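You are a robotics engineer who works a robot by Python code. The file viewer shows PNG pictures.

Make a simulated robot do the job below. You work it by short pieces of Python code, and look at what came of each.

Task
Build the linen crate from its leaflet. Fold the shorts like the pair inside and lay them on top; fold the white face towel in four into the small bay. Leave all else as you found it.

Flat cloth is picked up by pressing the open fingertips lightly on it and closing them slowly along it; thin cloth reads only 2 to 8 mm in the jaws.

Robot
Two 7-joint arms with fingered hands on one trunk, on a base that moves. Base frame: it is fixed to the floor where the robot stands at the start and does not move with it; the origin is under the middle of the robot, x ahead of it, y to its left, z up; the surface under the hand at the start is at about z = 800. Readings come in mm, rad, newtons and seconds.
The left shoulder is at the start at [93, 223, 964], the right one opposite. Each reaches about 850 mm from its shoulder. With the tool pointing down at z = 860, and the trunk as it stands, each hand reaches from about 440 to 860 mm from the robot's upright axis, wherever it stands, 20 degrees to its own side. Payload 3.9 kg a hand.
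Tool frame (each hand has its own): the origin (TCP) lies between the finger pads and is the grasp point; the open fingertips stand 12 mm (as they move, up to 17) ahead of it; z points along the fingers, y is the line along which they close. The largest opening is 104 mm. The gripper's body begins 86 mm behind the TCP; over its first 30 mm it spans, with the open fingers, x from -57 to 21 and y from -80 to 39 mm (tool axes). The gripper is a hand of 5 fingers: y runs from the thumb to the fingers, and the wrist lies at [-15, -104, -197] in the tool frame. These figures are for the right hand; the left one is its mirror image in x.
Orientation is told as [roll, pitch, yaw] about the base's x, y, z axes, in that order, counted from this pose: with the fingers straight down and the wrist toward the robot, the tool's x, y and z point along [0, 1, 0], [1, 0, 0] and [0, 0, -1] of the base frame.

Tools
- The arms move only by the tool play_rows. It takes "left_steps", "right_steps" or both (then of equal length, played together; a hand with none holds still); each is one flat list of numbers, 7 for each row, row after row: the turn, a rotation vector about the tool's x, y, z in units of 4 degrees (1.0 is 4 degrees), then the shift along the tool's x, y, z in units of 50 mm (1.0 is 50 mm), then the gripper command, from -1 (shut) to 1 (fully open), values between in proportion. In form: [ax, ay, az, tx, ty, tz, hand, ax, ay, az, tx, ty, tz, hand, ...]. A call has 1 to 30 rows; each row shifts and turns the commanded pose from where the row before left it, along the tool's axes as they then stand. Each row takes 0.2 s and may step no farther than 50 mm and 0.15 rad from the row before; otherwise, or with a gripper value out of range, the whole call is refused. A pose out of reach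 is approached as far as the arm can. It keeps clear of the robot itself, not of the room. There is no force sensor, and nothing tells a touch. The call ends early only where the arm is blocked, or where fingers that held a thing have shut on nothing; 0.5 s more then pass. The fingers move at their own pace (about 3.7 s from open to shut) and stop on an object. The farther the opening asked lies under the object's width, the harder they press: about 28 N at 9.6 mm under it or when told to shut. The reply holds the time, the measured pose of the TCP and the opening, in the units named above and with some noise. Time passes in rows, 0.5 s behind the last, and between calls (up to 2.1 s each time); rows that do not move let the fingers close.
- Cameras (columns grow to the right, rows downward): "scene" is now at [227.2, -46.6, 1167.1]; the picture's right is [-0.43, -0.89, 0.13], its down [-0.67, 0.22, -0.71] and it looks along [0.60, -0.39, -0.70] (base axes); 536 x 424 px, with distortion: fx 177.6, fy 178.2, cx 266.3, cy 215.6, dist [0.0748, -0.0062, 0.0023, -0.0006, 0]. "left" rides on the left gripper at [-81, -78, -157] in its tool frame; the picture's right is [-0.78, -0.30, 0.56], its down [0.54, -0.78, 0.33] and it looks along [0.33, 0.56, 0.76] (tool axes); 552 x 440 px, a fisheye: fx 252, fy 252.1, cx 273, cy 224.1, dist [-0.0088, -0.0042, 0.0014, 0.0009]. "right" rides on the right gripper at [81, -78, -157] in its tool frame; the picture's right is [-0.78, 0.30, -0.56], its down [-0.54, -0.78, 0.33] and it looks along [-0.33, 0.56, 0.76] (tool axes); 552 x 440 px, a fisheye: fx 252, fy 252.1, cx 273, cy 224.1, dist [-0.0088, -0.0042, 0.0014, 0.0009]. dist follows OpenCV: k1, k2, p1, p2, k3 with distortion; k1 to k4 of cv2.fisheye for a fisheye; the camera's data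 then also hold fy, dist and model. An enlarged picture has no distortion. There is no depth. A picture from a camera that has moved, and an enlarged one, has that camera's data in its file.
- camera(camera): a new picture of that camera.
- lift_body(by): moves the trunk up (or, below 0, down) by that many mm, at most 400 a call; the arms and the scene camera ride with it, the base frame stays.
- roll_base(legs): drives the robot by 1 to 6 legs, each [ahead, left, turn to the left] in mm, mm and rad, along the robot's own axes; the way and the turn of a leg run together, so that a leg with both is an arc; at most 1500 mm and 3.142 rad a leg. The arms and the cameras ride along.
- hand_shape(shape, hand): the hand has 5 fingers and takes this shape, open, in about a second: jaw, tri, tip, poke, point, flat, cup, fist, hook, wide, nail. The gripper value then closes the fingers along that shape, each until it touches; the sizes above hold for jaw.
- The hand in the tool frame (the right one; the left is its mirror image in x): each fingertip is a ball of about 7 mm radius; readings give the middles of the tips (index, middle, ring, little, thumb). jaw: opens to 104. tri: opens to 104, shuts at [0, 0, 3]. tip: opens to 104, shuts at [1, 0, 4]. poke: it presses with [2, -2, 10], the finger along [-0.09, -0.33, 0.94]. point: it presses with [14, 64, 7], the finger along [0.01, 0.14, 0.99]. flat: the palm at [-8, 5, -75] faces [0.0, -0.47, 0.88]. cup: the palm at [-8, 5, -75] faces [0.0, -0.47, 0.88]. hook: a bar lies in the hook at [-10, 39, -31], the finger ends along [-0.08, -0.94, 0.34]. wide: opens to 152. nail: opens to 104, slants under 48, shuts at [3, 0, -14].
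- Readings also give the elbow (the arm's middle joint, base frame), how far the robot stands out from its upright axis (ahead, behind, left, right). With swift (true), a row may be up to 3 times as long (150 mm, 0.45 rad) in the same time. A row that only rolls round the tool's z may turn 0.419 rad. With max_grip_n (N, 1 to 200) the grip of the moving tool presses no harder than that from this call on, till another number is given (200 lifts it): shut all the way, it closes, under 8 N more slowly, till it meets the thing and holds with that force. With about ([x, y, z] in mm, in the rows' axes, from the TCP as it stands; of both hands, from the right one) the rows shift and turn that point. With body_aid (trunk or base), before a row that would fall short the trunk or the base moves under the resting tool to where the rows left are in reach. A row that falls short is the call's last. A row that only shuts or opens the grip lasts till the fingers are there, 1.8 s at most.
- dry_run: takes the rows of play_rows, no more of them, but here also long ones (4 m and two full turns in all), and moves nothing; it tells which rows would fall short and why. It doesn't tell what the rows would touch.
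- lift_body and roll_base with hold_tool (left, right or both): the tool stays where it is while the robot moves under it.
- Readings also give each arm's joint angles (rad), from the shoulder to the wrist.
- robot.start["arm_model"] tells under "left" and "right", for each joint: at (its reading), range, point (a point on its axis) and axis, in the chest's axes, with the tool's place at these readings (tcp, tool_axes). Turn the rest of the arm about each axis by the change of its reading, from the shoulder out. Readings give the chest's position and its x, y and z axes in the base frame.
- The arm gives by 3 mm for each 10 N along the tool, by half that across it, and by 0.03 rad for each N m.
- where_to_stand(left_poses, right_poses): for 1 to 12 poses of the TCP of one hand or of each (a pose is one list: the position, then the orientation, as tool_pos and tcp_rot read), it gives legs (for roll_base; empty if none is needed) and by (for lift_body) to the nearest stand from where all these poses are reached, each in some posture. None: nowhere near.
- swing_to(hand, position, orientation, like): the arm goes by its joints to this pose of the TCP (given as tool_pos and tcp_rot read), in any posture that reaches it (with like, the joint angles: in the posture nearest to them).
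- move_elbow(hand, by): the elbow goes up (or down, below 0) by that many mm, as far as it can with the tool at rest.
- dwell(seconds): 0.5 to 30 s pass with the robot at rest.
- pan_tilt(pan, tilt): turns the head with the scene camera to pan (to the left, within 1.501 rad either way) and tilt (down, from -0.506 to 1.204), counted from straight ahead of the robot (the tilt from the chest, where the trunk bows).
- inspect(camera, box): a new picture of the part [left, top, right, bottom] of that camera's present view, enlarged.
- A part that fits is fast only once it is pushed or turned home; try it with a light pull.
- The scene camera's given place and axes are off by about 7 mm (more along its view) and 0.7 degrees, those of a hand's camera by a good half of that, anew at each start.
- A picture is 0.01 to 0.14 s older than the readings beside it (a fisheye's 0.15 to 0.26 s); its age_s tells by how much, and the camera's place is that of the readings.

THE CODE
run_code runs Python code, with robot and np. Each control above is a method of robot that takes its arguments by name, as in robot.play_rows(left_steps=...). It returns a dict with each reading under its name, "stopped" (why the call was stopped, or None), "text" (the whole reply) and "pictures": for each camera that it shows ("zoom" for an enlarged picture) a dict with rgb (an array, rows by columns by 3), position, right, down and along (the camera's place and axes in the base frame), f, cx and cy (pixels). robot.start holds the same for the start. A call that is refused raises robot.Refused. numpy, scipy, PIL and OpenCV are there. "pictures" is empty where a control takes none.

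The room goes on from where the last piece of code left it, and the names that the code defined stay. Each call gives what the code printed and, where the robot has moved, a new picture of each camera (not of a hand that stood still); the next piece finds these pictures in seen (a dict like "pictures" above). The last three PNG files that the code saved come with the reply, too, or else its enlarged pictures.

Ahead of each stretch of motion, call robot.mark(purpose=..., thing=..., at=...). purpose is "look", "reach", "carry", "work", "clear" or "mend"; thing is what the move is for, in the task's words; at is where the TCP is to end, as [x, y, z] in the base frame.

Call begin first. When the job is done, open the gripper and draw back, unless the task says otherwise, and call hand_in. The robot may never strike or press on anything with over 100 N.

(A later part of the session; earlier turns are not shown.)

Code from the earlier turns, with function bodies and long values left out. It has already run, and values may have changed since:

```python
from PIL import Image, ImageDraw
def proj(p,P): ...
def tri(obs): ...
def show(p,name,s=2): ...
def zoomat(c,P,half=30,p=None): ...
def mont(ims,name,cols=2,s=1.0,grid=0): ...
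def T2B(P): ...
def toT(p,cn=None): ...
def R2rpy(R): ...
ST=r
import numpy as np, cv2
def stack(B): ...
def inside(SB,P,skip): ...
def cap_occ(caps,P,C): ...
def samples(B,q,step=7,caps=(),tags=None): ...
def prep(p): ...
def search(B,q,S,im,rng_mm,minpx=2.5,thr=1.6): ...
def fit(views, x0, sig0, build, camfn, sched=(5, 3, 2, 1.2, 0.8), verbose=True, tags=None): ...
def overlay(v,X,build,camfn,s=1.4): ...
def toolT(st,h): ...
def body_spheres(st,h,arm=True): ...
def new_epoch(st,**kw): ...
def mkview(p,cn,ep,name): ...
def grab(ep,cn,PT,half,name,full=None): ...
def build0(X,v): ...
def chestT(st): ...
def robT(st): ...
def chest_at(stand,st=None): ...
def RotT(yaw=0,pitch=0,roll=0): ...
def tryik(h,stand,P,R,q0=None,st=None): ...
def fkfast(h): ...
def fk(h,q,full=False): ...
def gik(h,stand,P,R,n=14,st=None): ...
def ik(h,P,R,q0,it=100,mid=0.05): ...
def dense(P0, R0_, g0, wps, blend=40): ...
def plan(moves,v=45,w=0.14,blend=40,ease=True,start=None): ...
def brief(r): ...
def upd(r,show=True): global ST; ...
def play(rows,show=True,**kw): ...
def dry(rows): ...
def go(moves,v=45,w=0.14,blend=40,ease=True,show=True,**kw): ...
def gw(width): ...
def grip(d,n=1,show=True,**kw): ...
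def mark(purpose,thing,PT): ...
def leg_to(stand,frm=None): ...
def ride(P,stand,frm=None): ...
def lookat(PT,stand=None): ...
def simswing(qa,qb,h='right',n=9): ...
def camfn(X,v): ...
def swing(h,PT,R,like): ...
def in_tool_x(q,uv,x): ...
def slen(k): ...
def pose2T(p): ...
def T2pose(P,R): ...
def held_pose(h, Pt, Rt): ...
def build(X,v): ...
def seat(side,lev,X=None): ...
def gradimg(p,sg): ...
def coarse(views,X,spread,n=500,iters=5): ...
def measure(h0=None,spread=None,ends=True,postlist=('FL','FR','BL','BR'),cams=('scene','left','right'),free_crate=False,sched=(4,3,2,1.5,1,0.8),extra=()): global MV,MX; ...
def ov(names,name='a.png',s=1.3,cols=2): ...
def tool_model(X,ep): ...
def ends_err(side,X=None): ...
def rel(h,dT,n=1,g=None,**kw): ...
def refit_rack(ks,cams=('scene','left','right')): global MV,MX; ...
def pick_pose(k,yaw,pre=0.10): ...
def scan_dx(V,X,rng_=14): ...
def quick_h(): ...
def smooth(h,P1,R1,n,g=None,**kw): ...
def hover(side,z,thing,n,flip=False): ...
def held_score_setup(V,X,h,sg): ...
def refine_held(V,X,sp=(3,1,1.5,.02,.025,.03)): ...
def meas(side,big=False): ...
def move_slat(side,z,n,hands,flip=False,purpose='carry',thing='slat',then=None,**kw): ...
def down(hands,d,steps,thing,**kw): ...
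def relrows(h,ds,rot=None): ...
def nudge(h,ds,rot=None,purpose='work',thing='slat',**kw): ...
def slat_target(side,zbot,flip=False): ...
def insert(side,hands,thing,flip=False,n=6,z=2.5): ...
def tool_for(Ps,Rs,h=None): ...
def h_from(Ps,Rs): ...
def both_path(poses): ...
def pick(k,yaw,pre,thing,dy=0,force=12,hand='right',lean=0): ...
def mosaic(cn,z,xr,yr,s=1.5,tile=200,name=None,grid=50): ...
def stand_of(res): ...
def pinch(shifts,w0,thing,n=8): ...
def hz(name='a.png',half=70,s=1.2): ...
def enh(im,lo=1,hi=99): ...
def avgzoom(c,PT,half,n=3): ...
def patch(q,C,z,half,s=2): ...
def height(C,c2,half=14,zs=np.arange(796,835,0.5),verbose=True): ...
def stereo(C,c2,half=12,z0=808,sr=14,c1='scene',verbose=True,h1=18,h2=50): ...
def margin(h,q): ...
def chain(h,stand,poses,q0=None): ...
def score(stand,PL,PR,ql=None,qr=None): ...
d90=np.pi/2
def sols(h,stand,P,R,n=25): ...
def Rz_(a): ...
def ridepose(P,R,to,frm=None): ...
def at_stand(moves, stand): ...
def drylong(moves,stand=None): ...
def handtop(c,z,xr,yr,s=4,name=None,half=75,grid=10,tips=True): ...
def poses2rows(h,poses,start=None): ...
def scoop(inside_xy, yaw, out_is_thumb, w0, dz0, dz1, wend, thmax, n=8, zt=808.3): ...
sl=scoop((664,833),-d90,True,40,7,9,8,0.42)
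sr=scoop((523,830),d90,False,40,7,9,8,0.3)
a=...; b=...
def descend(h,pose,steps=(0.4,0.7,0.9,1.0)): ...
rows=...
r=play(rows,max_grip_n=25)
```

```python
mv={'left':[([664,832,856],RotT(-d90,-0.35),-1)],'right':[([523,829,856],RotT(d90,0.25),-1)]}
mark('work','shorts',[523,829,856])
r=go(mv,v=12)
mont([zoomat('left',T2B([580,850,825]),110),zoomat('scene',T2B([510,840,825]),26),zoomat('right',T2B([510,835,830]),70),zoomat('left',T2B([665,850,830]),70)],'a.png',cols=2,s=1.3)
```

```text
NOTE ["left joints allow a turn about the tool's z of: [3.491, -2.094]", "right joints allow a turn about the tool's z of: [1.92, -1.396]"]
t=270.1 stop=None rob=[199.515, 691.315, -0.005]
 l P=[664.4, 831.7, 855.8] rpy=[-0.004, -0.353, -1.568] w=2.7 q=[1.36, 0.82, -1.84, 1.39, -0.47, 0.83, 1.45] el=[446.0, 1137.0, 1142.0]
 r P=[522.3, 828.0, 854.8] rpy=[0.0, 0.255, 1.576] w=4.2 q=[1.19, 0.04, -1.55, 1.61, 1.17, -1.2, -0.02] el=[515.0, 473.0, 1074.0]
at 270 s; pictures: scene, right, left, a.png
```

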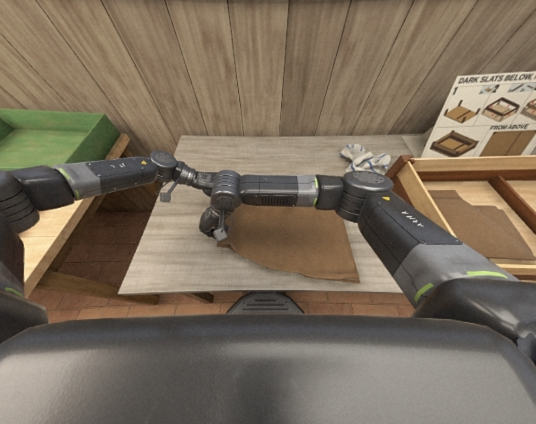

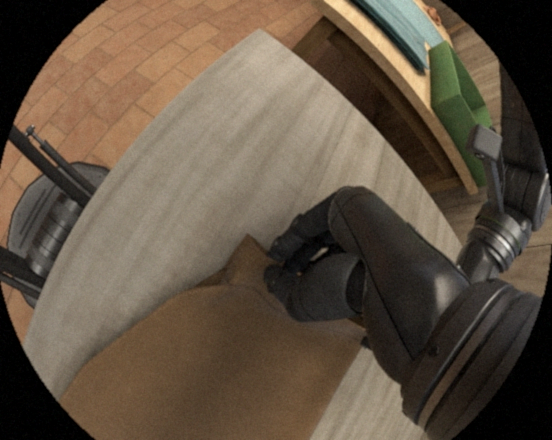

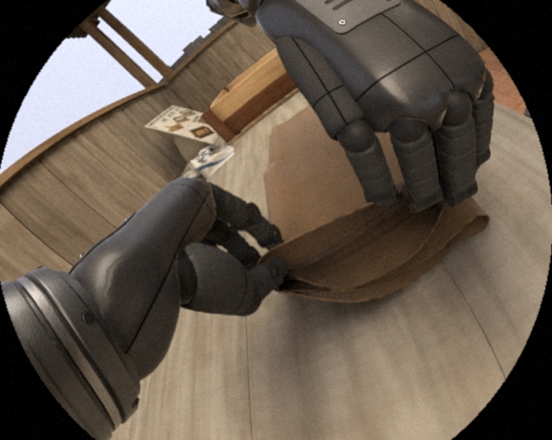

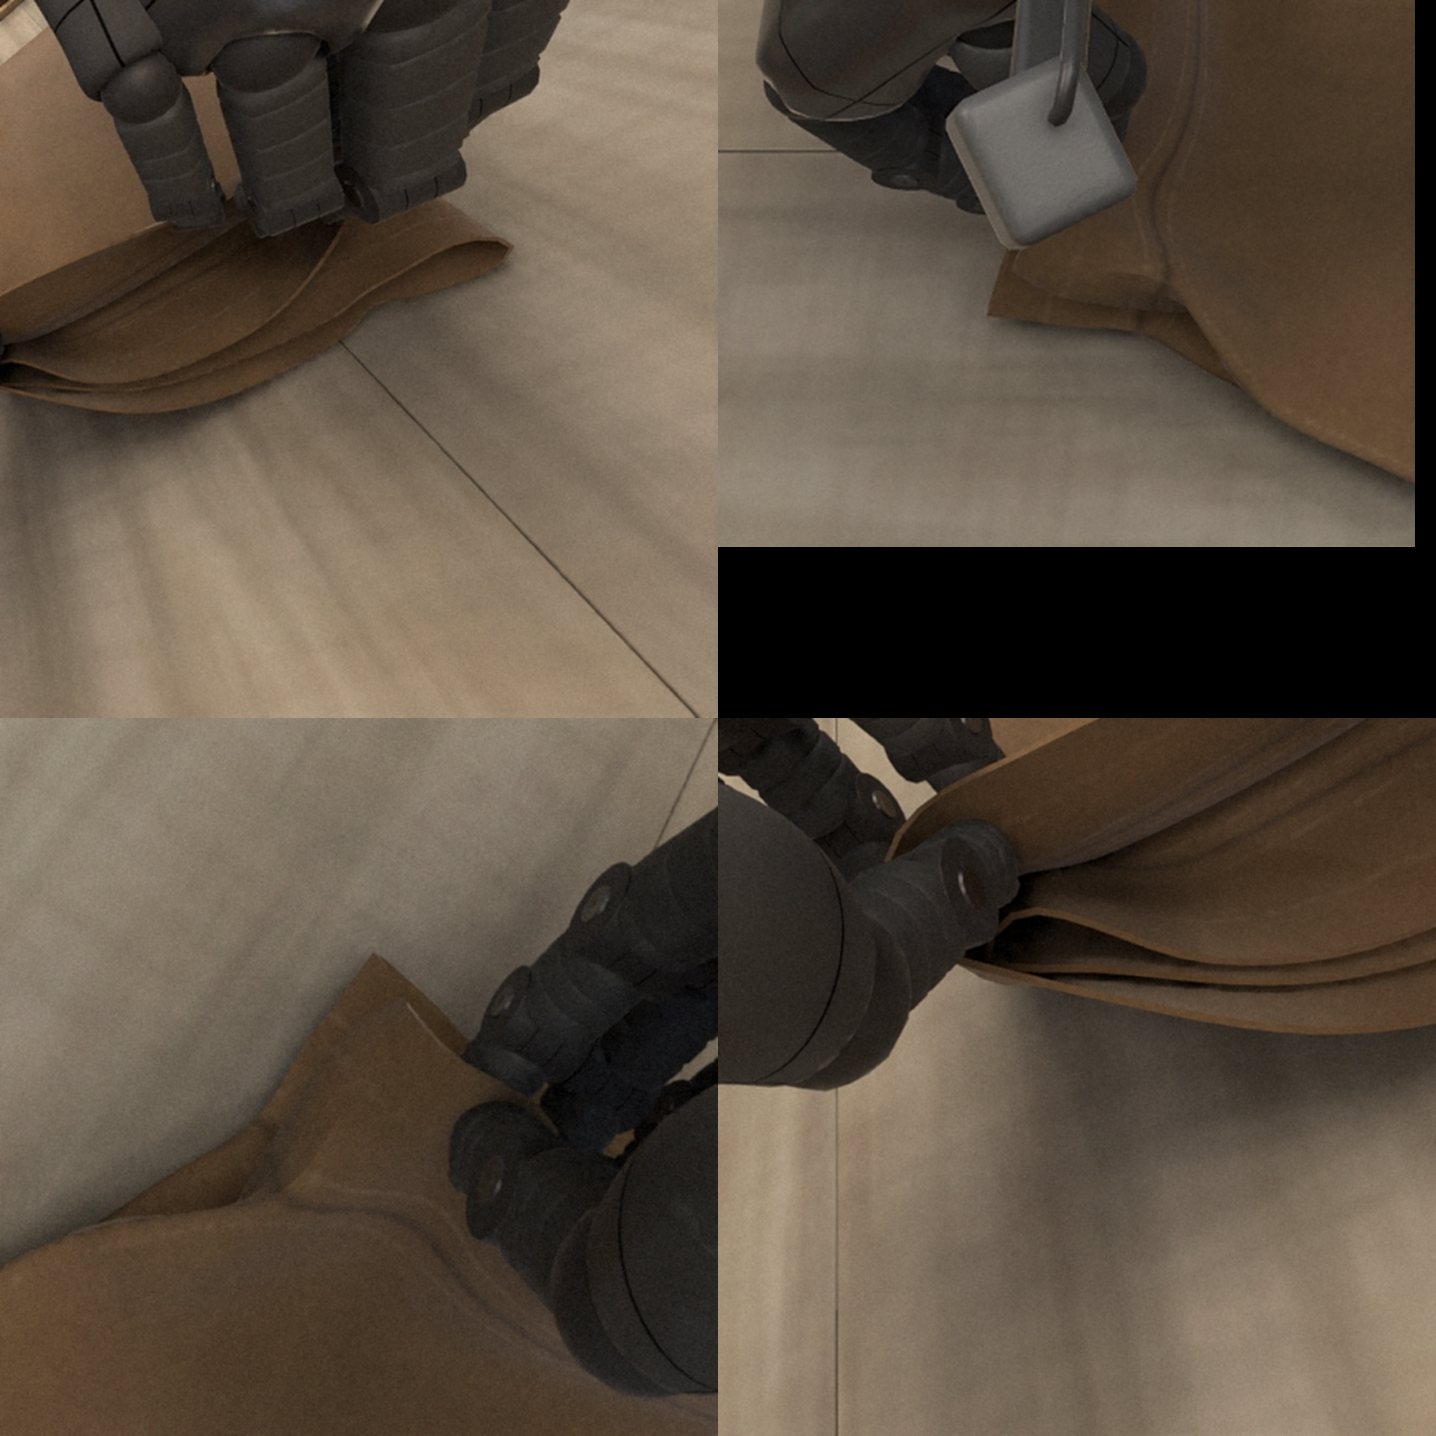

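```python
za=zoomat('left',T2B([525,862,808]),40);zb=zoomat('right',T2B([505,855,808]),30);zc=zoomat('scene',T2B([500,845,808]),14)
mont([za,zb,zc],'a.png',cols=3,s=1)
show(za,'b.png',2)
qa,qb,qc=toT(za,'left'),toT(zb,'right'),toT(zc,'scene')
a=handtop('left',804,(470,700),(780,920),s=4,half=120);b=handtop('right',806,(450,590),(780,920))
Image.fromarray(np.hstack([a,np.vstack([np.zeros((a.shape[0]-b.shape[0],b.shape[1],3),np.uint8),b])])).save('c.png')
```

```text
at 270 s; pictures: a.png, b.png, c.png
```

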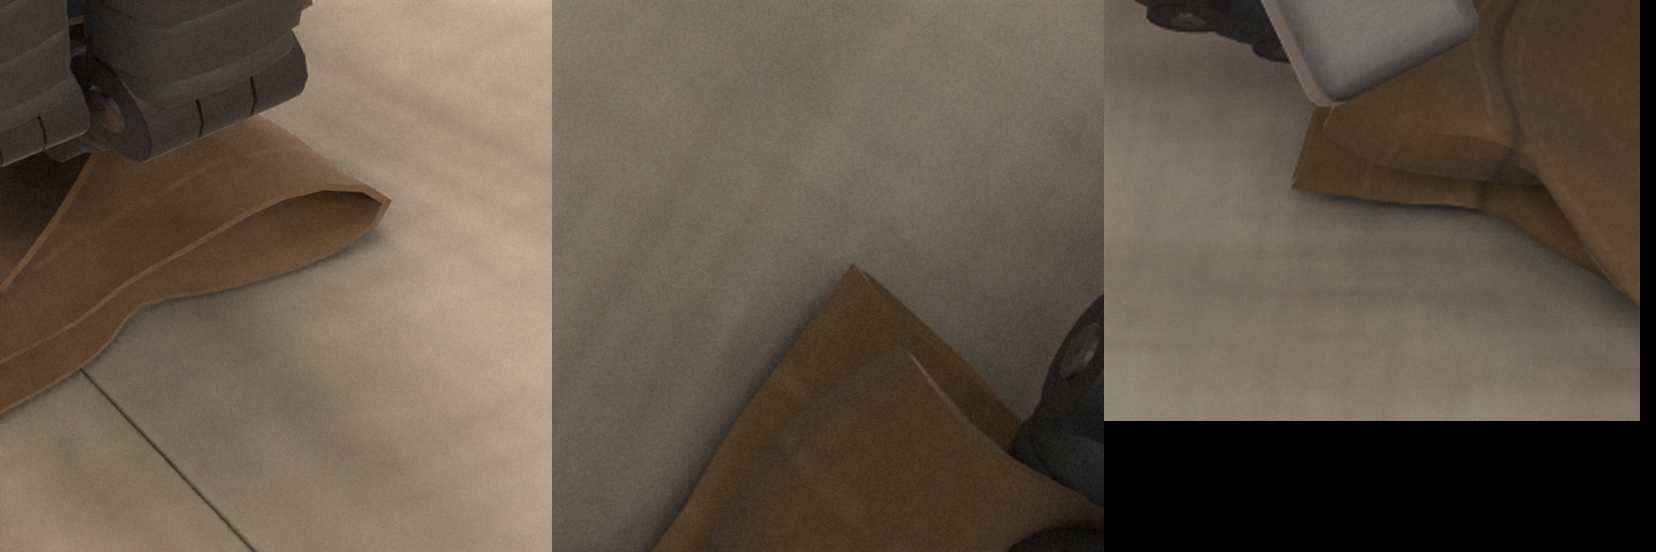

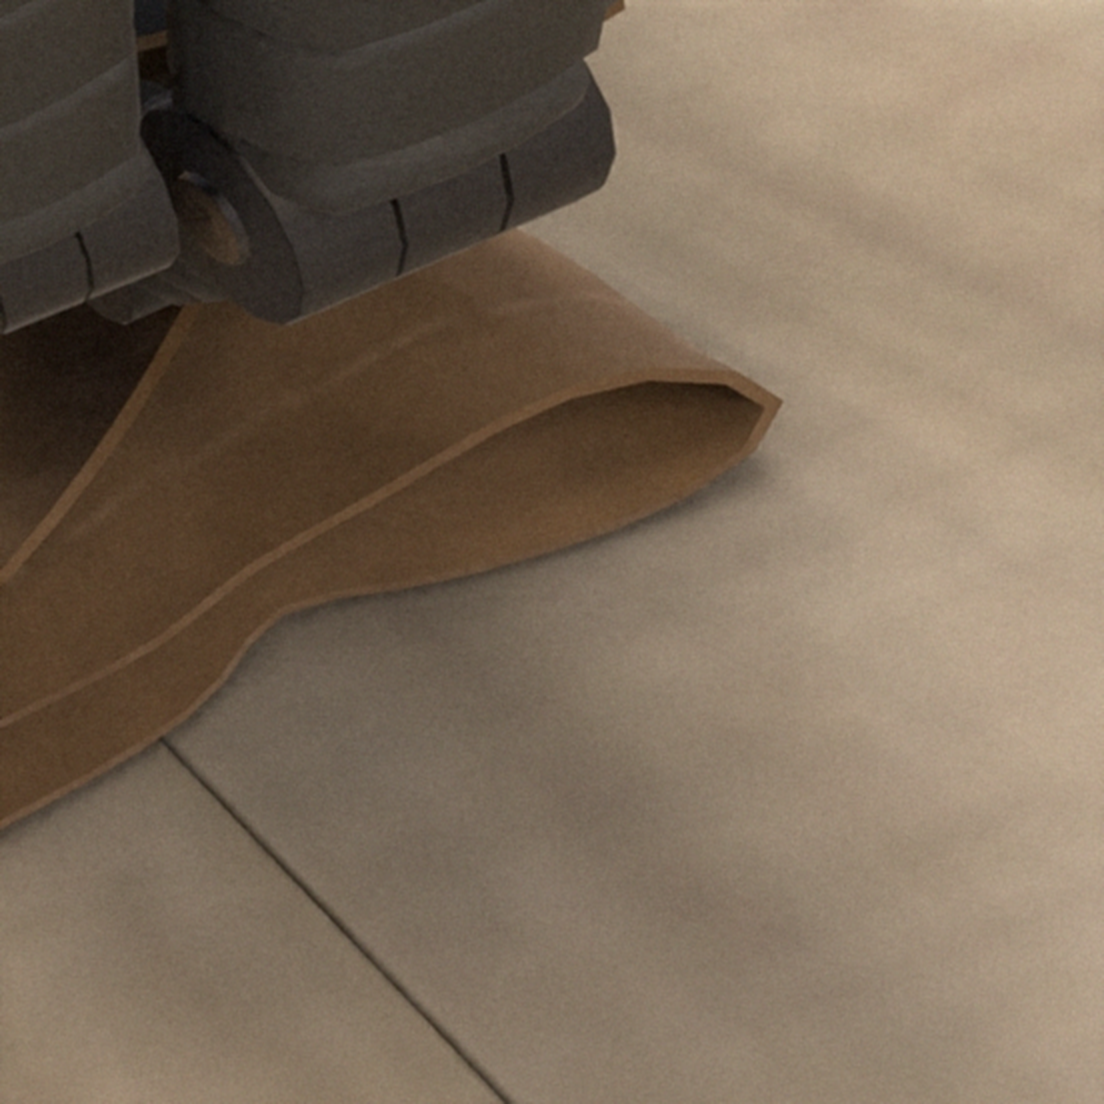

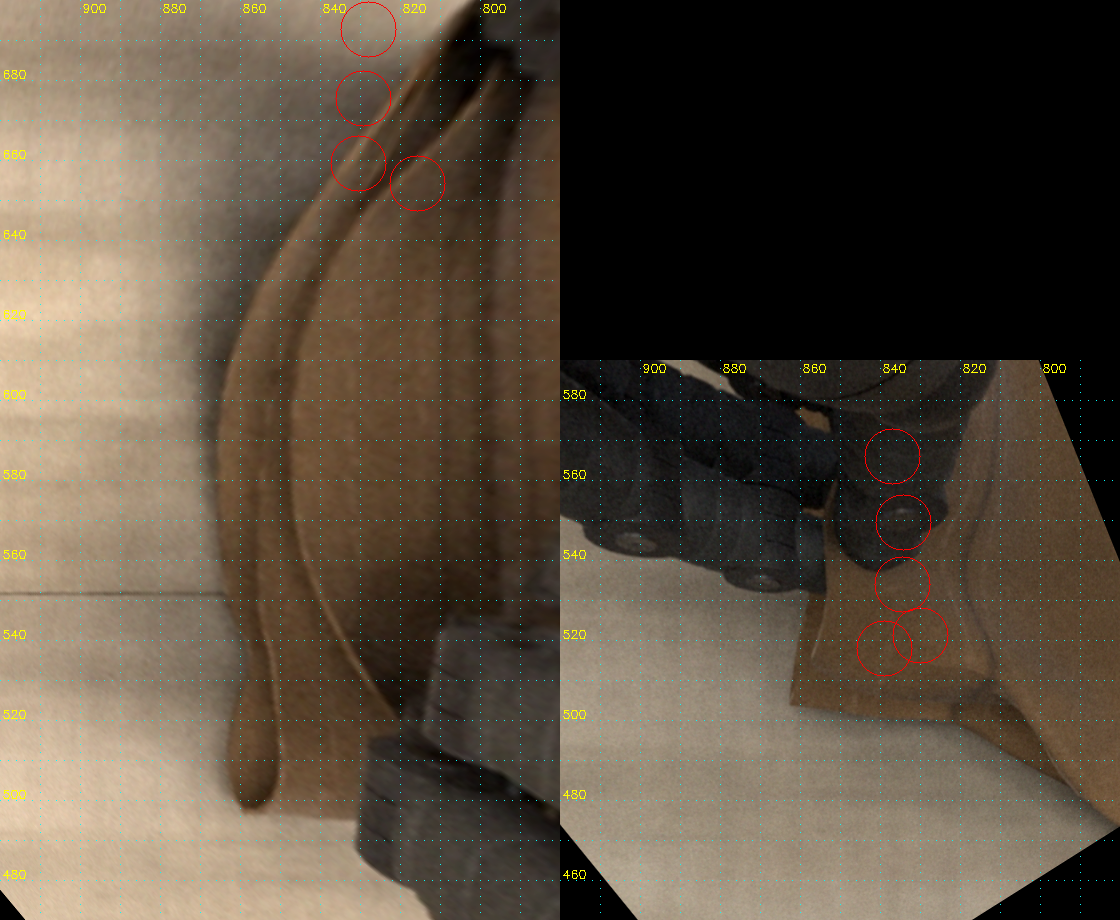

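```python
Rr=RotT(d90,0.3)
def tcp_for(tip_xy_in,w,R,z_out,out_is_thumb):
    D=w+15;sg=1 if out_is_thumb else -1
    tin=R@np.array([0,sg*D/2,3.8]);tout=R@np.array([0,-sg*D/2,3.8])
    return np.r_[np.array(tip_xy_in,float)-tin[:2],z_out-tout[2]]
ps=[([522,835,843],Rr,-1),([521,840,833],Rr,-1)]
for i,w in enumerate([6,12,18,24,30,36,42,42]):
    ps.append((tcp_for((520-i*0.3,829-i*0.4),w,Rr,824-i*0.9,False),Rr,gw(w)))
ps.append((tcp_for((518,826),42,Rr,811,False),Rr,gw(42)))
ps.append((tcp_for((518,826),42,Rr,807.8,False),Rr,gw(42)))
for p in ps: print(np.round(p[0],1))
mark('mend','shorts',ps[-1][0])
r=play({'right':poses2rows('right',ps)})
print(r['right_fingertips'])
mont([zoomat('left',T2B([540,850,815]),70),zoomat('scene',T2B([510,850,815]),20),zoomat('right',T2B([510,850,815]),55)],'a.png',cols=3,s=1)
```

```text
[522 835 843]
[521 840 833]
[520.  840.2 830.7]
[519.7 842.6 830.7]
[519.4 845.1 830.7]
[519.1 847.6 830.7]
[518.8 850.  830.7]
[518.5 852.5 830.7]
[518.2 855.  830.7]
[517.9 854.6 829.8]
[518.  854.4 823.1]
[518.  854.4 819.9]
NOTE ["right joints allow a turn about the tool's z of: [1.396, -1.047]"]
t=273.0 stop=None rob=[199.515, 691.315, -0.005]
 l P=[664.6, 831.5, 855.9] rpy=[-0.003, -0.354, -1.568] w=2.3 q=[1.35, 0.81, -1.84, 1.38, -0.47, 0.83, 1.45] el=[446.0, 1137.0, 1142.0]
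 r P=[517.7, 855.7, 819.9] rpy=[0.002, 0.29, 1.568] w=40.7 q=[1.15, -0.07, -1.61, 1.46, 1.14, -1.16, -0.02] el=[507.0, 509.0, 1064.0]
[[5.8, 27.8, 4.6], [-11.3, 27.9, 4.4], [-26.8, 28.2, 0.8], [-42.9, 30.1, -12.0], [-0.8, -30.0, 2.7]]
at 273 s; pictures: scene, right, a.png
```

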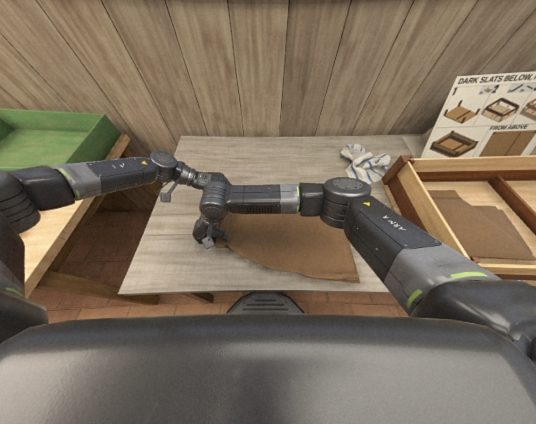

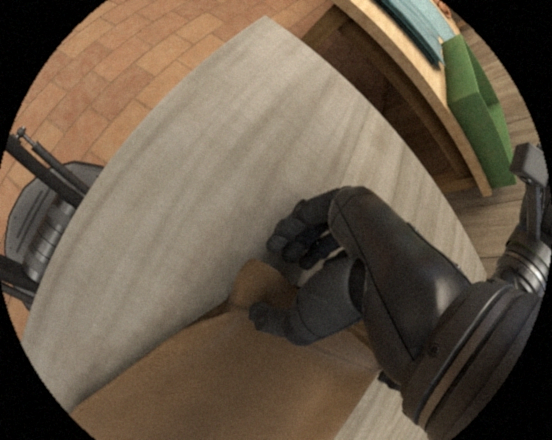

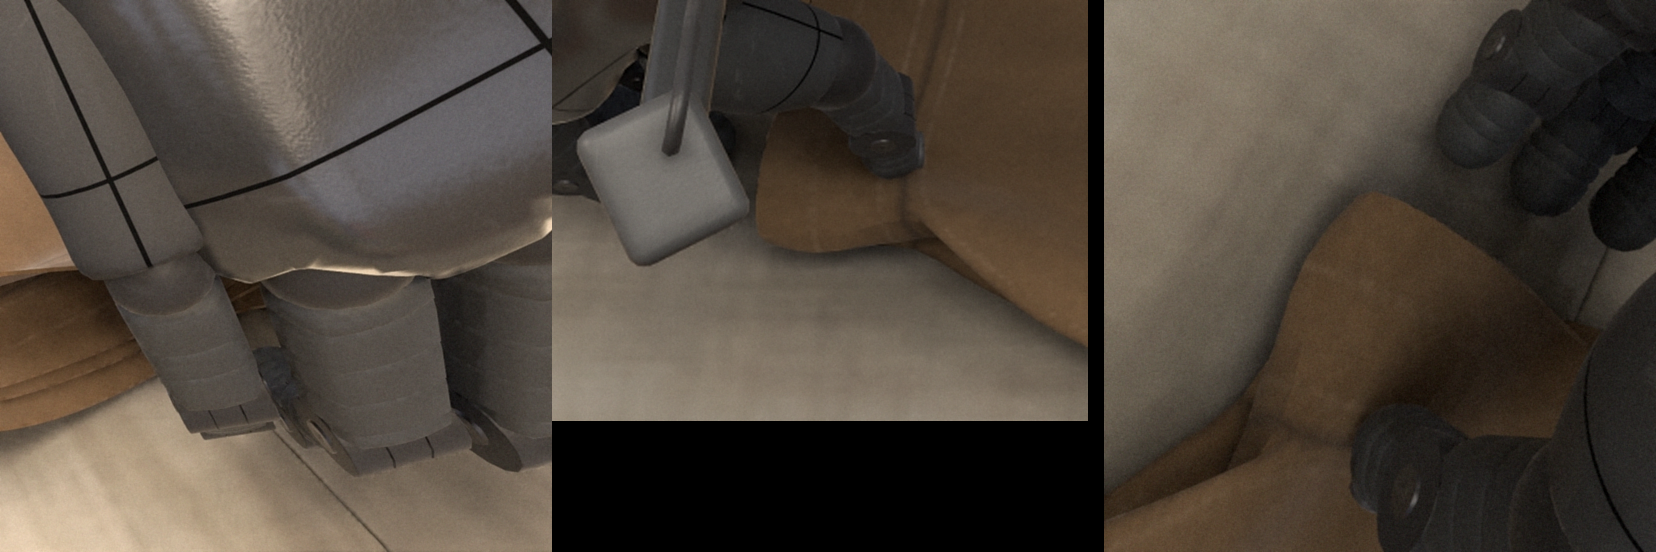

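```python
ps=[]
for i in range(1,10):
    w=42*(1-i/9);we=max(w,8)
    ps.append((tcp_for((518,826-min(i,4)*1.0),we,Rr,807.8,False),Rr,gw(w) if i<9 else -1))
ps.append(ps[-1])
mark('mend','shorts',ps[-1][0])
r=play({'right':poses2rows('right',ps)},False);print(r['right_width'],r['right_fingertips'],toolT(r,'right')[0].round(1))
mark('work','shorts',[520,826,858])
r=go({'right':[([520,826,858],RotT(d90,0.25),-1)]},v=12)
mont([zoomat('left',T2B([570,840,825]),110),zoomat('scene',T2B([510,835,830]),26),zoomat('right',T2B([510,835,835]),60)],'a.png',cols=3,s=1)
```

```text
NOTE ["right joints allow a turn about the tool's z of: [1.571, -1.047]"]
7.3 [[8.5, 14.0, 4.3], [-11.1, 8.8, 2.9], [-27.0, 7.3, 0.0], [-42.5, 9.2, -12.4], [3.5, 1.8, -2.0]] [518.9 834.5 816.5]
NOTE ["right joints allow a turn about the tool's z of: [1.92, -1.396]"]
t=277.7 stop=None rob=[199.515, 691.315, -0.005]
 l P=[664.5, 831.6, 855.8] rpy=[-0.003, -0.354, -1.568] w=2.3 q=[1.35, 0.81, -1.84, 1.38, -0.47, 0.83, 1.45] el=[446.0, 1137.0, 1142.0]
 r P=[519.3, 824.9, 856.0] rpy=[0.005, 0.253, 1.569] w=2.7 q=[1.19, 0.05, -1.55, 1.63, 1.18, -1.2, 0.0] el=[514.0, 469.0, 1075.0]
at 278 s; pictures: scene, right, a.png
```

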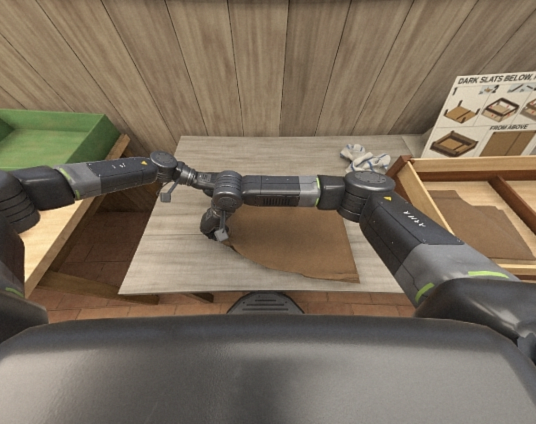

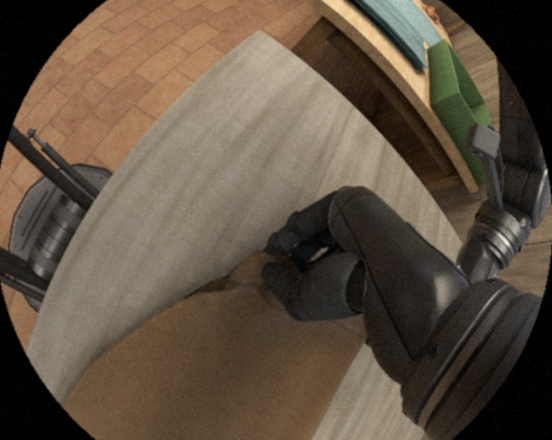

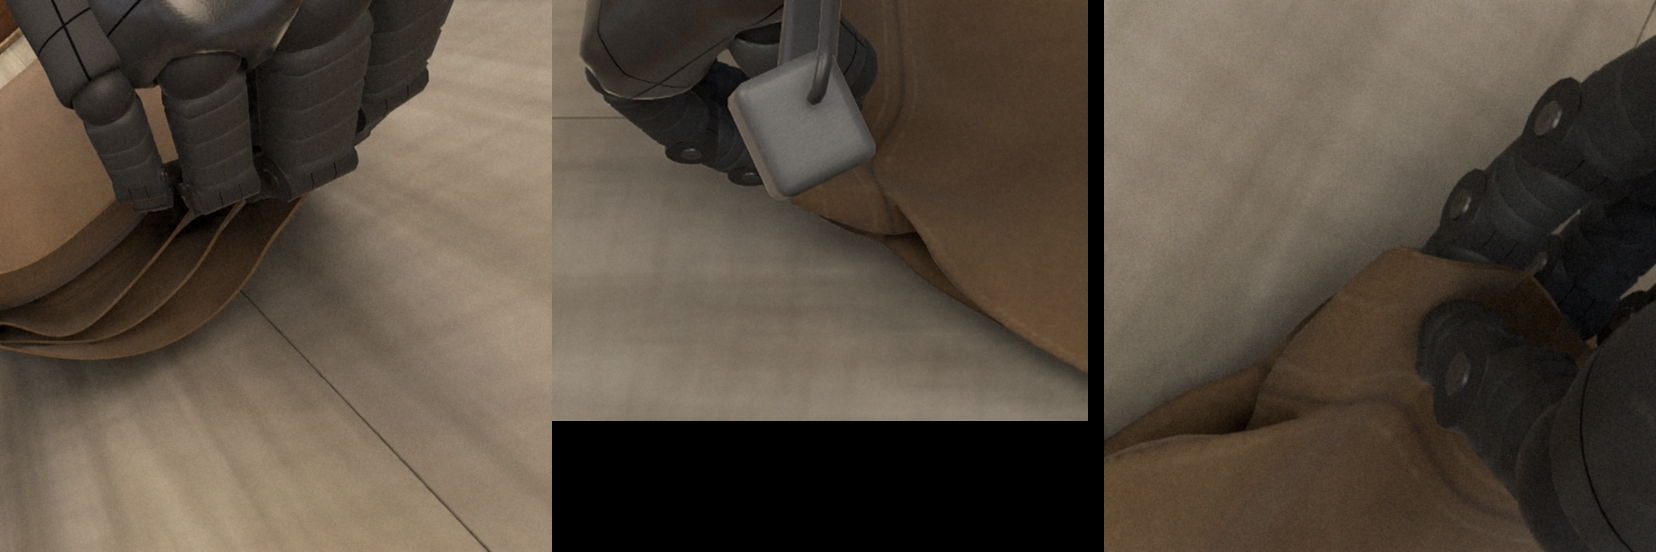

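```python
mv={'left':[([665,765,945],RotT(-d90,-0.2),-1),([665,690,1015],RotT(-d90,-0.05),-1)],'right':[([520,760,945],RotT(d90,0.15),-1),([520,686,1015],RotT(d90,0.05),-1)]}
mark('work','shorts',[520,686,1015])
r=go(mv,v=24)
a=zoomat('scene',T2B([560,680,900]),75);show(a,'a.png',1.5)
```

```text
NOTE ["left joints allow a turn about the tool's z of: [3.491, -0.524]", "right joints allow a turn about the tool's z of: [3.142, -3.142]"]
t=281.1 stop=None rob=[199.515, 691.315, -0.005]
 l P=[664.9, 689.7, 1014.1] rpy=[-0.005, -0.045, -1.566] w=2.3 q=[1.94, 0.43, -2.08, 1.56, -0.66, 0.72, 2.23] el=[503.0, 1033.0, 1300.0]
 r P=[520.0, 685.8, 1014.8] rpy=[0.0, 0.049, 1.572] w=2.9 q=[1.33, 0.58, -1.23, 2.12, 1.53, -1.25, -0.09] el=[488.0, 303.0, 1136.0]
at 282 s; pictures: scene, right, left, a.png
```

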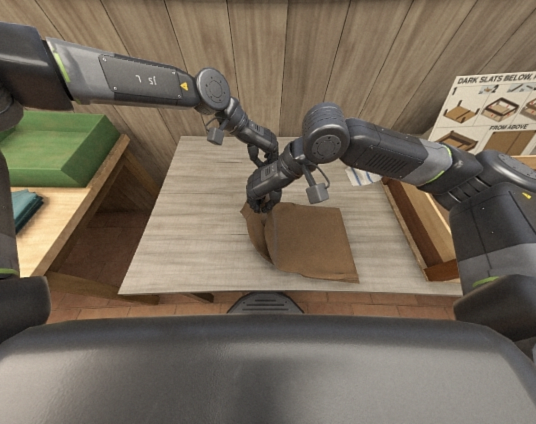

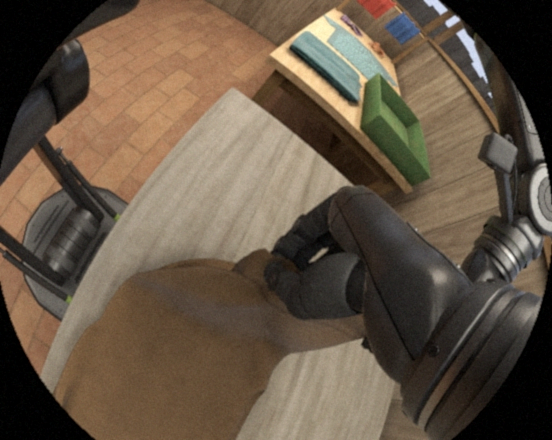

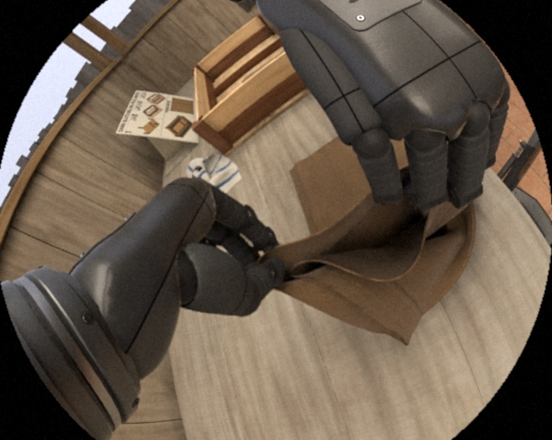

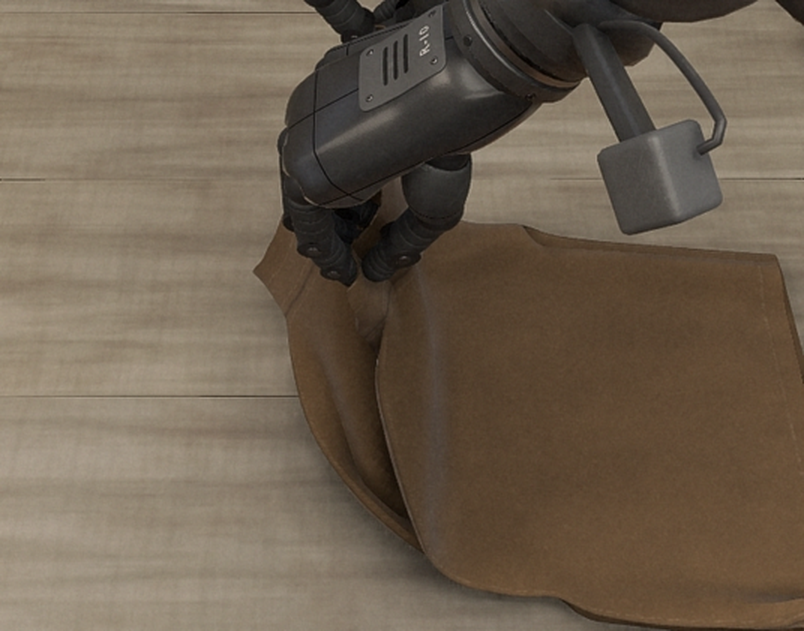

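```python
za=zoomat('left',T2B([590,720,960]),140);zb=zoomat('right',T2B([520,680,970]),110);zc=zoomat('scene',T2B([560,720,950]),40)
show(za,'a.png',2);show(zb,'b.png',1.6);show(zc,'c.png',2)
qa,qb,qc=toT(za,'left'),toT(zb,'right'),toT(zc,'scene')
```

```text
at 282 s; pictures: a.png, b.png, c.png
```

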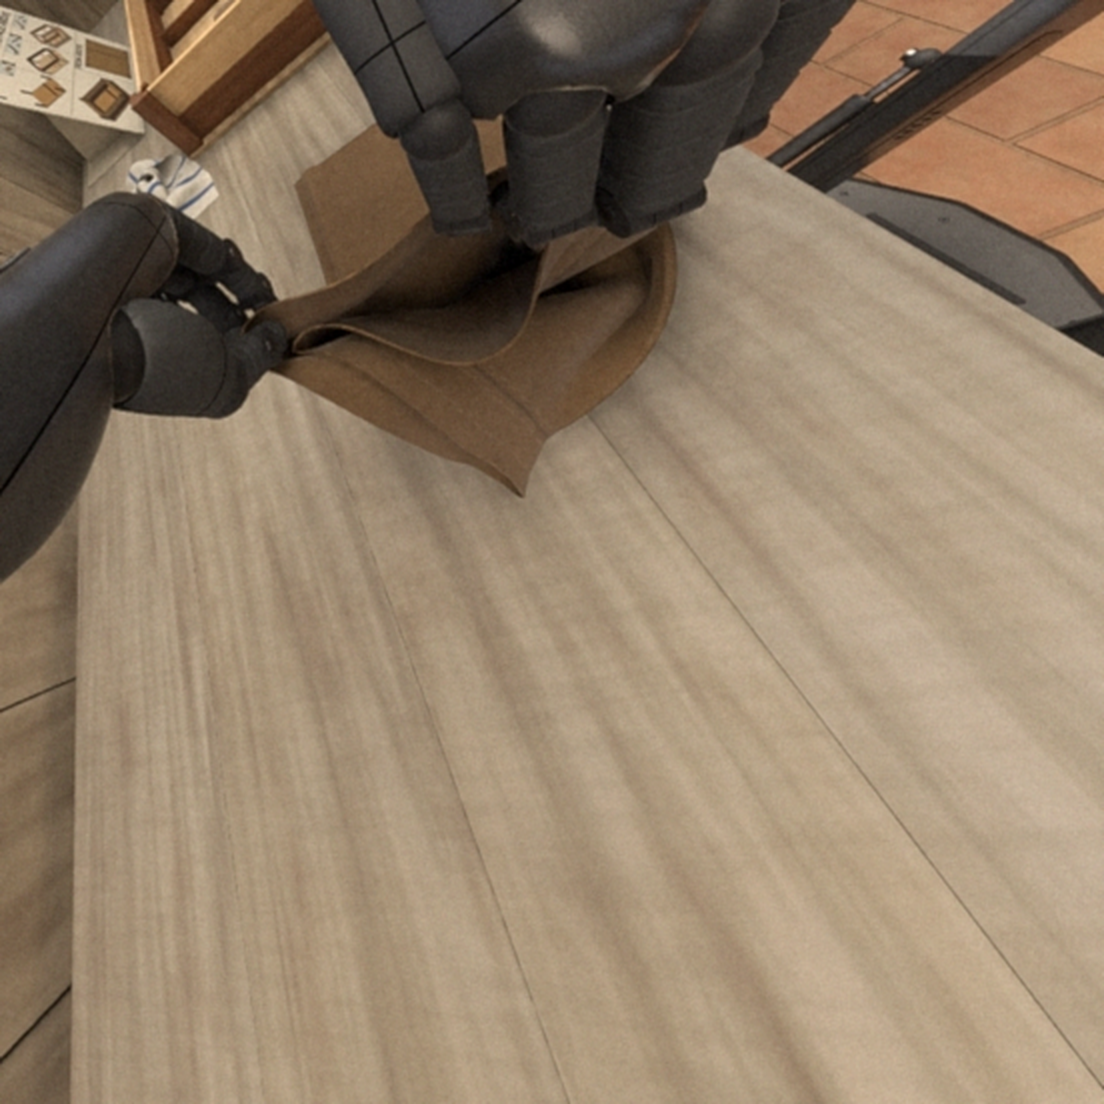

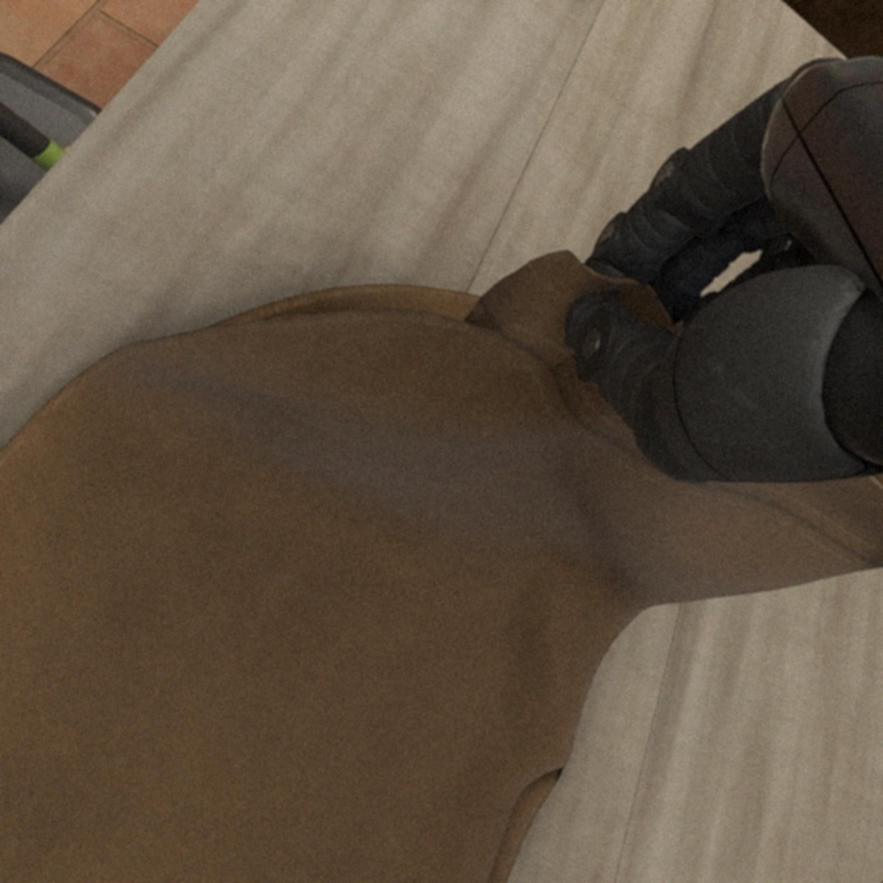

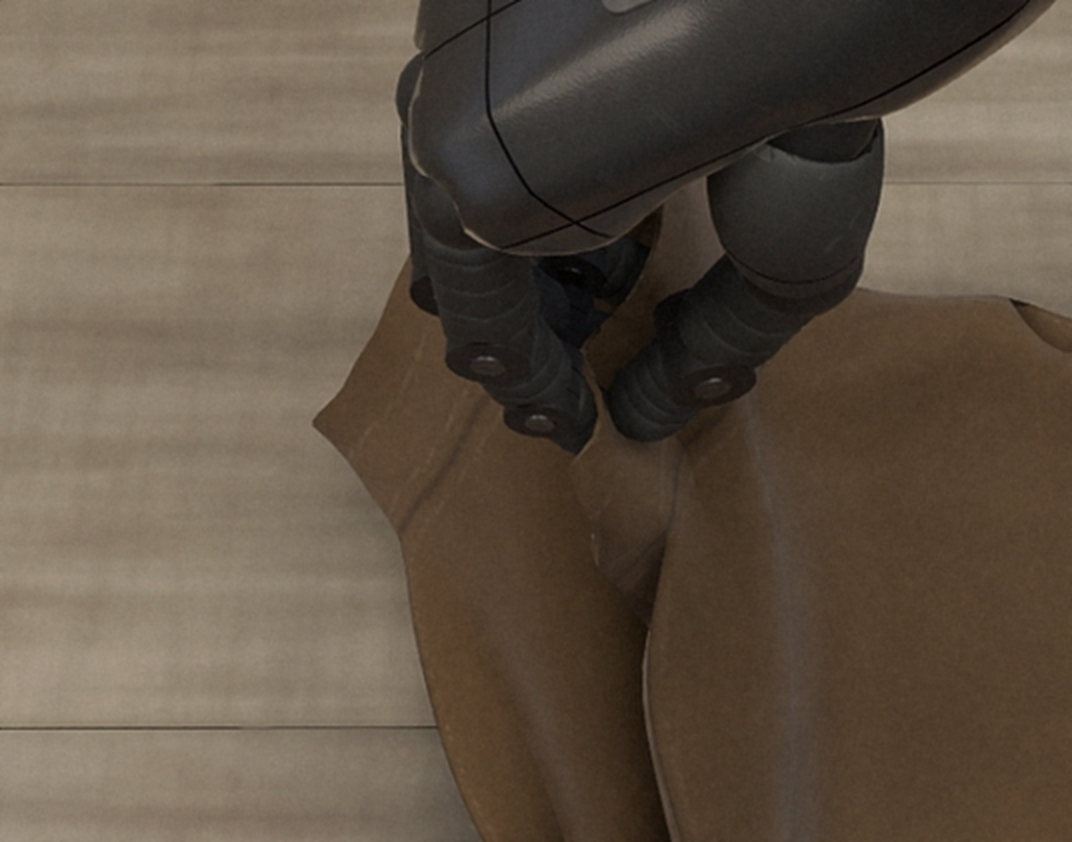

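```python
X,e=tri([(qa,(522/2,496/2)),(qc,(314/2,424/2))]);print('loose corner',X.round(0),e)
B=(205,500,0)
mv={'left':[([667,415,945],RotT(-d90,0.1),-1),([667,345,850],RotT(-d90,0.3),-1),([667,338,834],RotT(-d90,0.3),-1)],'right':[([520,412,945],RotT(d90,-0.05),-1),([519,343,850],RotT(d90,-0.15),-1),([519,336,834],RotT(d90,-0.15),-1)]}
drylong(mv,B)
```

```text
loose corner [613. 781. 863.] [0.07821749988981898, 0.07821749988991371]
DRY ['every row is in reach']
at 282 s; pictures: scene
```

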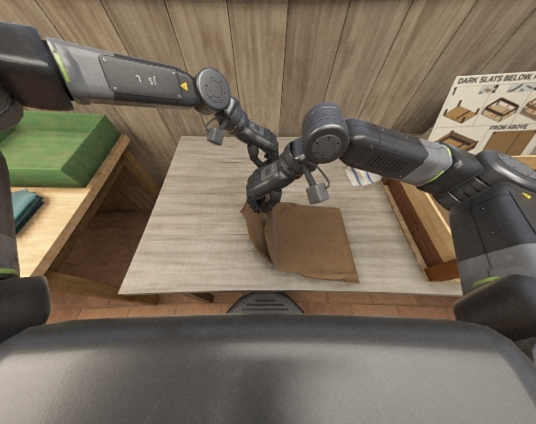

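```python
mark('work','shorts',[519,336,834])
lg=leg_to(B);lg=[lg] if np.ndim(lg)==1 else lg
r=upd(robot.roll_base(legs=lg),False);print(robT(ST))
r=go(mv,v=24,blend=30)
m=mosaic('scene',818,(340,780),(260,800),1.9,230,'b.png')
```

```text
[203.97 495.23  -0.  ]
NOTE ["left joints allow a turn about the tool's z of: [0.349, -0.175]", "right joints allow a turn about the tool's z of: [2.269, -1.396]"]
t=287.3 stop=None rob=[203.971, 495.233, -0.001]
 l P=[666.6, 337.8, 833.9] rpy=[0.004, 0.297, -1.57] w=2.3 q=[1.48, -0.25, -2.0, 0.84, -1.18, 0.9, 2.55] el=[529.0, 623.0, 1161.0]
 r P=[519.0, 336.4, 834.2] rpy=[-0.0, -0.152, 1.572] w=2.9 q=[0.77, 1.11, -1.23, 2.01, 1.76, -0.81, -1.03] el=[334.0, -10.0, 1090.0]
at 287 s; pictures: scene, right, left, b.png
```

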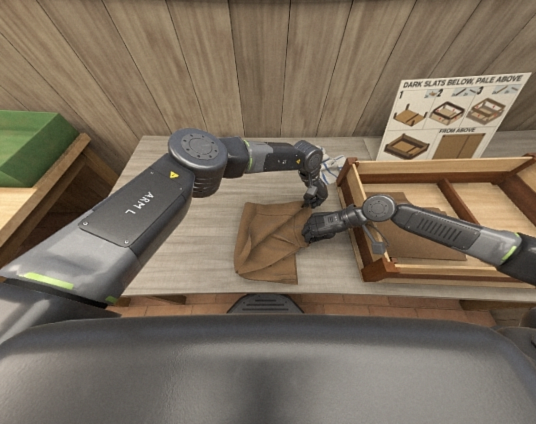

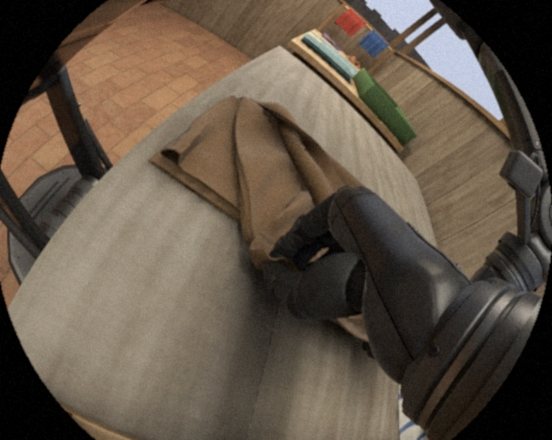

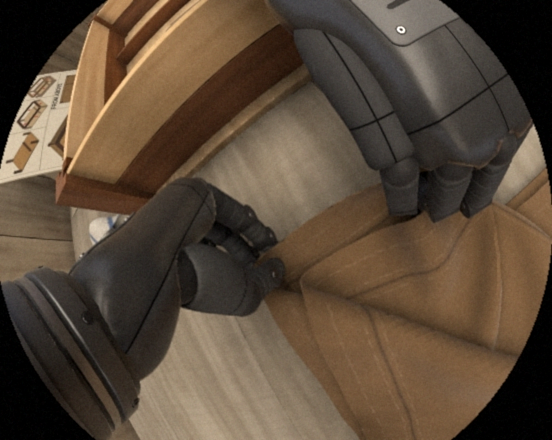

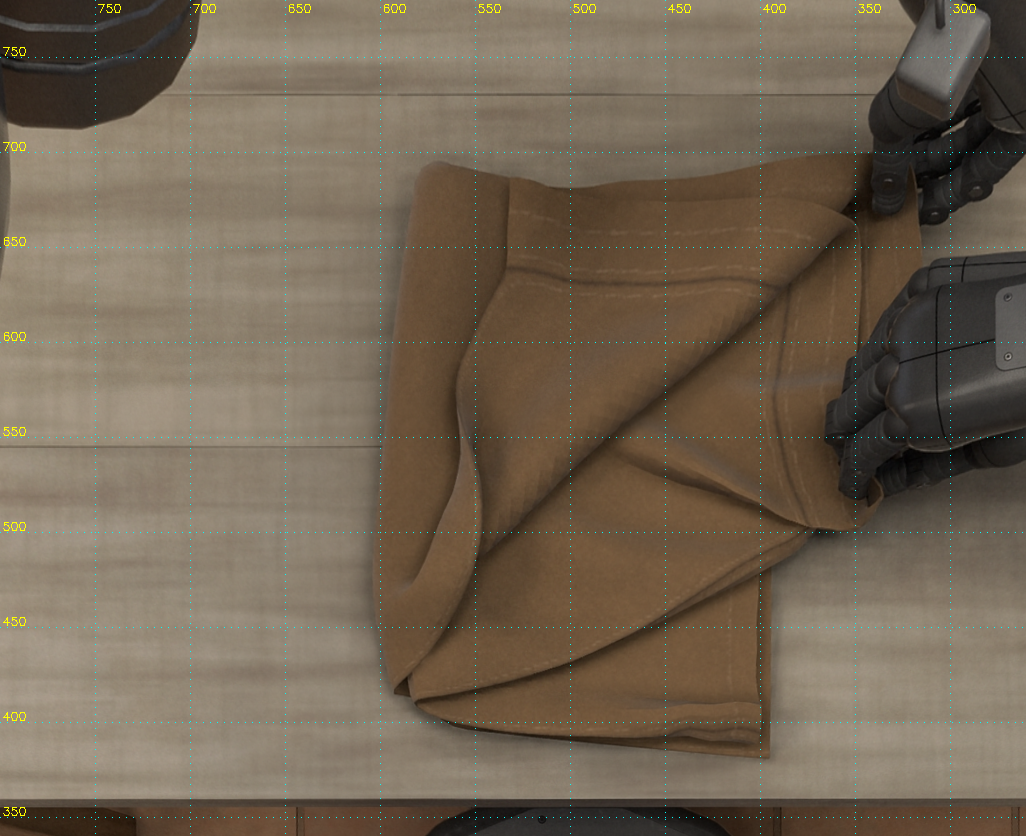

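```python
mv={'left':[([667,330,832],RotT(-d90,0.3),gw(12)),([667,316,832],RotT(-d90,0.28),gw(24)),([667,318,880],RotT(-d90,0.2),gw(40)),([670,520,900],RotT(-d90,-0.1),gw(50)),([665,690,880],RotT(-d90,-0.25),gw(56))],
    'right':[([519,330,832],RotT(d90,-0.15),gw(12)),([519,318,832],RotT(d90,-0.12),gw(24)),([519,322,880],RotT(d90,-0.05),gw(36)),([530,400,895],RotT(d90,0),gw(36)),([560,450,890],RotT(d90,0),gw(36))]}
rows1={h:poses2rows(h,[mv[h][0],([*(np.array(mv[h][0][0])+mv[h][1][0])/2],mv[h][1][1],gw(18)),mv[h][1],(mv[h][1][0],mv[h][1][1],gw(28))]) for h in mv}
st0={h:(np.array(mv[h][1][0],float),mv[h][1][1]) for h in mv}
rows2,trk=plan({h:mv[h][2:] for h in mv},v=38,start=st0)
rows={h:np.vstack([rows1[h],rows2[h]]) for h in mv};print({h:len(rows[h]) for h in rows})
d=dry(rows)
```

```text
{'left': 17, 'right': 17}
DRY 17 every row is in reach
left fingertips at the last pose, as now bent (base frame): [[852.0, 405.0, 879.0], [873.0, 411.0, 880.0], [889.0, 405.0, 880.0], [903.0, 401.0, 893.0], [859.0, 417.0, 882.0]]
right fingertips at the last pose, as now bent (base frame): [[685.0, 244.0, 885.0], [694.0, 231.0, 888.0], [708.0, 222.0, 890.0], [723.0, 220.0, 902.0], [682.0, 233.0, 891.0]]
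at 287 s; pictures: scene
```

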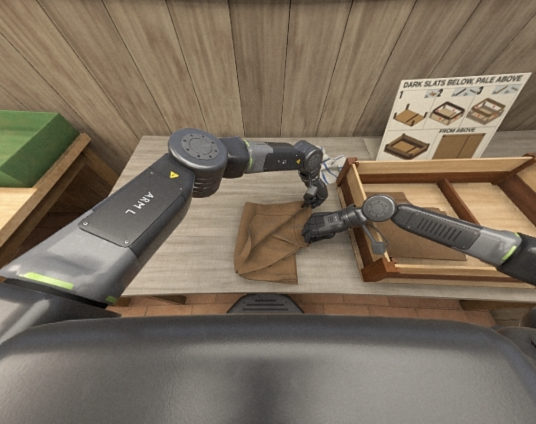

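```python
mark('clear','shorts',[560,450,890])
r=play(rows)
m=mosaic('scene',818,(340,780),(260,800),1.9,230,'b.png')
za=zoomat('left',T2B([660,530,825]),45);zb=zoomat('right',T2B([660,520,825]),45);zc=zoomat('scene',T2B([660,520,825]),18)
mont([za,zb,zc],'a.png',cols=3,s=1)
qa,qb,qc=toT(za,'left'),toT(zb,'right'),toT(zc,'scene')
```

```text
NOTE ["left joints allow a turn about the tool's z of: [5.236, -0.698]", "right joints allow a turn about the tool's z of: [1.745, -2.967]"]
t=292.7 stop=None rob=[204.064, 495.268, -0.001]
 l P=[665.6, 690.5, 880.5] rpy=[0.002, -0.246, -1.568] w=54.6 q=[1.09, 0.91, -1.3, 1.44, -0.97, 1.06, 1.77] el=[410.0, 968.0, 1105.0]
 r P=[559.9, 450.4, 890.1] rpy=[0.0, -0.004, 1.572] w=34.9 q=[1.04, 0.73, -1.28, 1.98, 1.43, -1.05, -0.46] el=[442.0, 73.0, 1074.0]
at 293 s; pictures: scene, right, left, b.png, a.png
```

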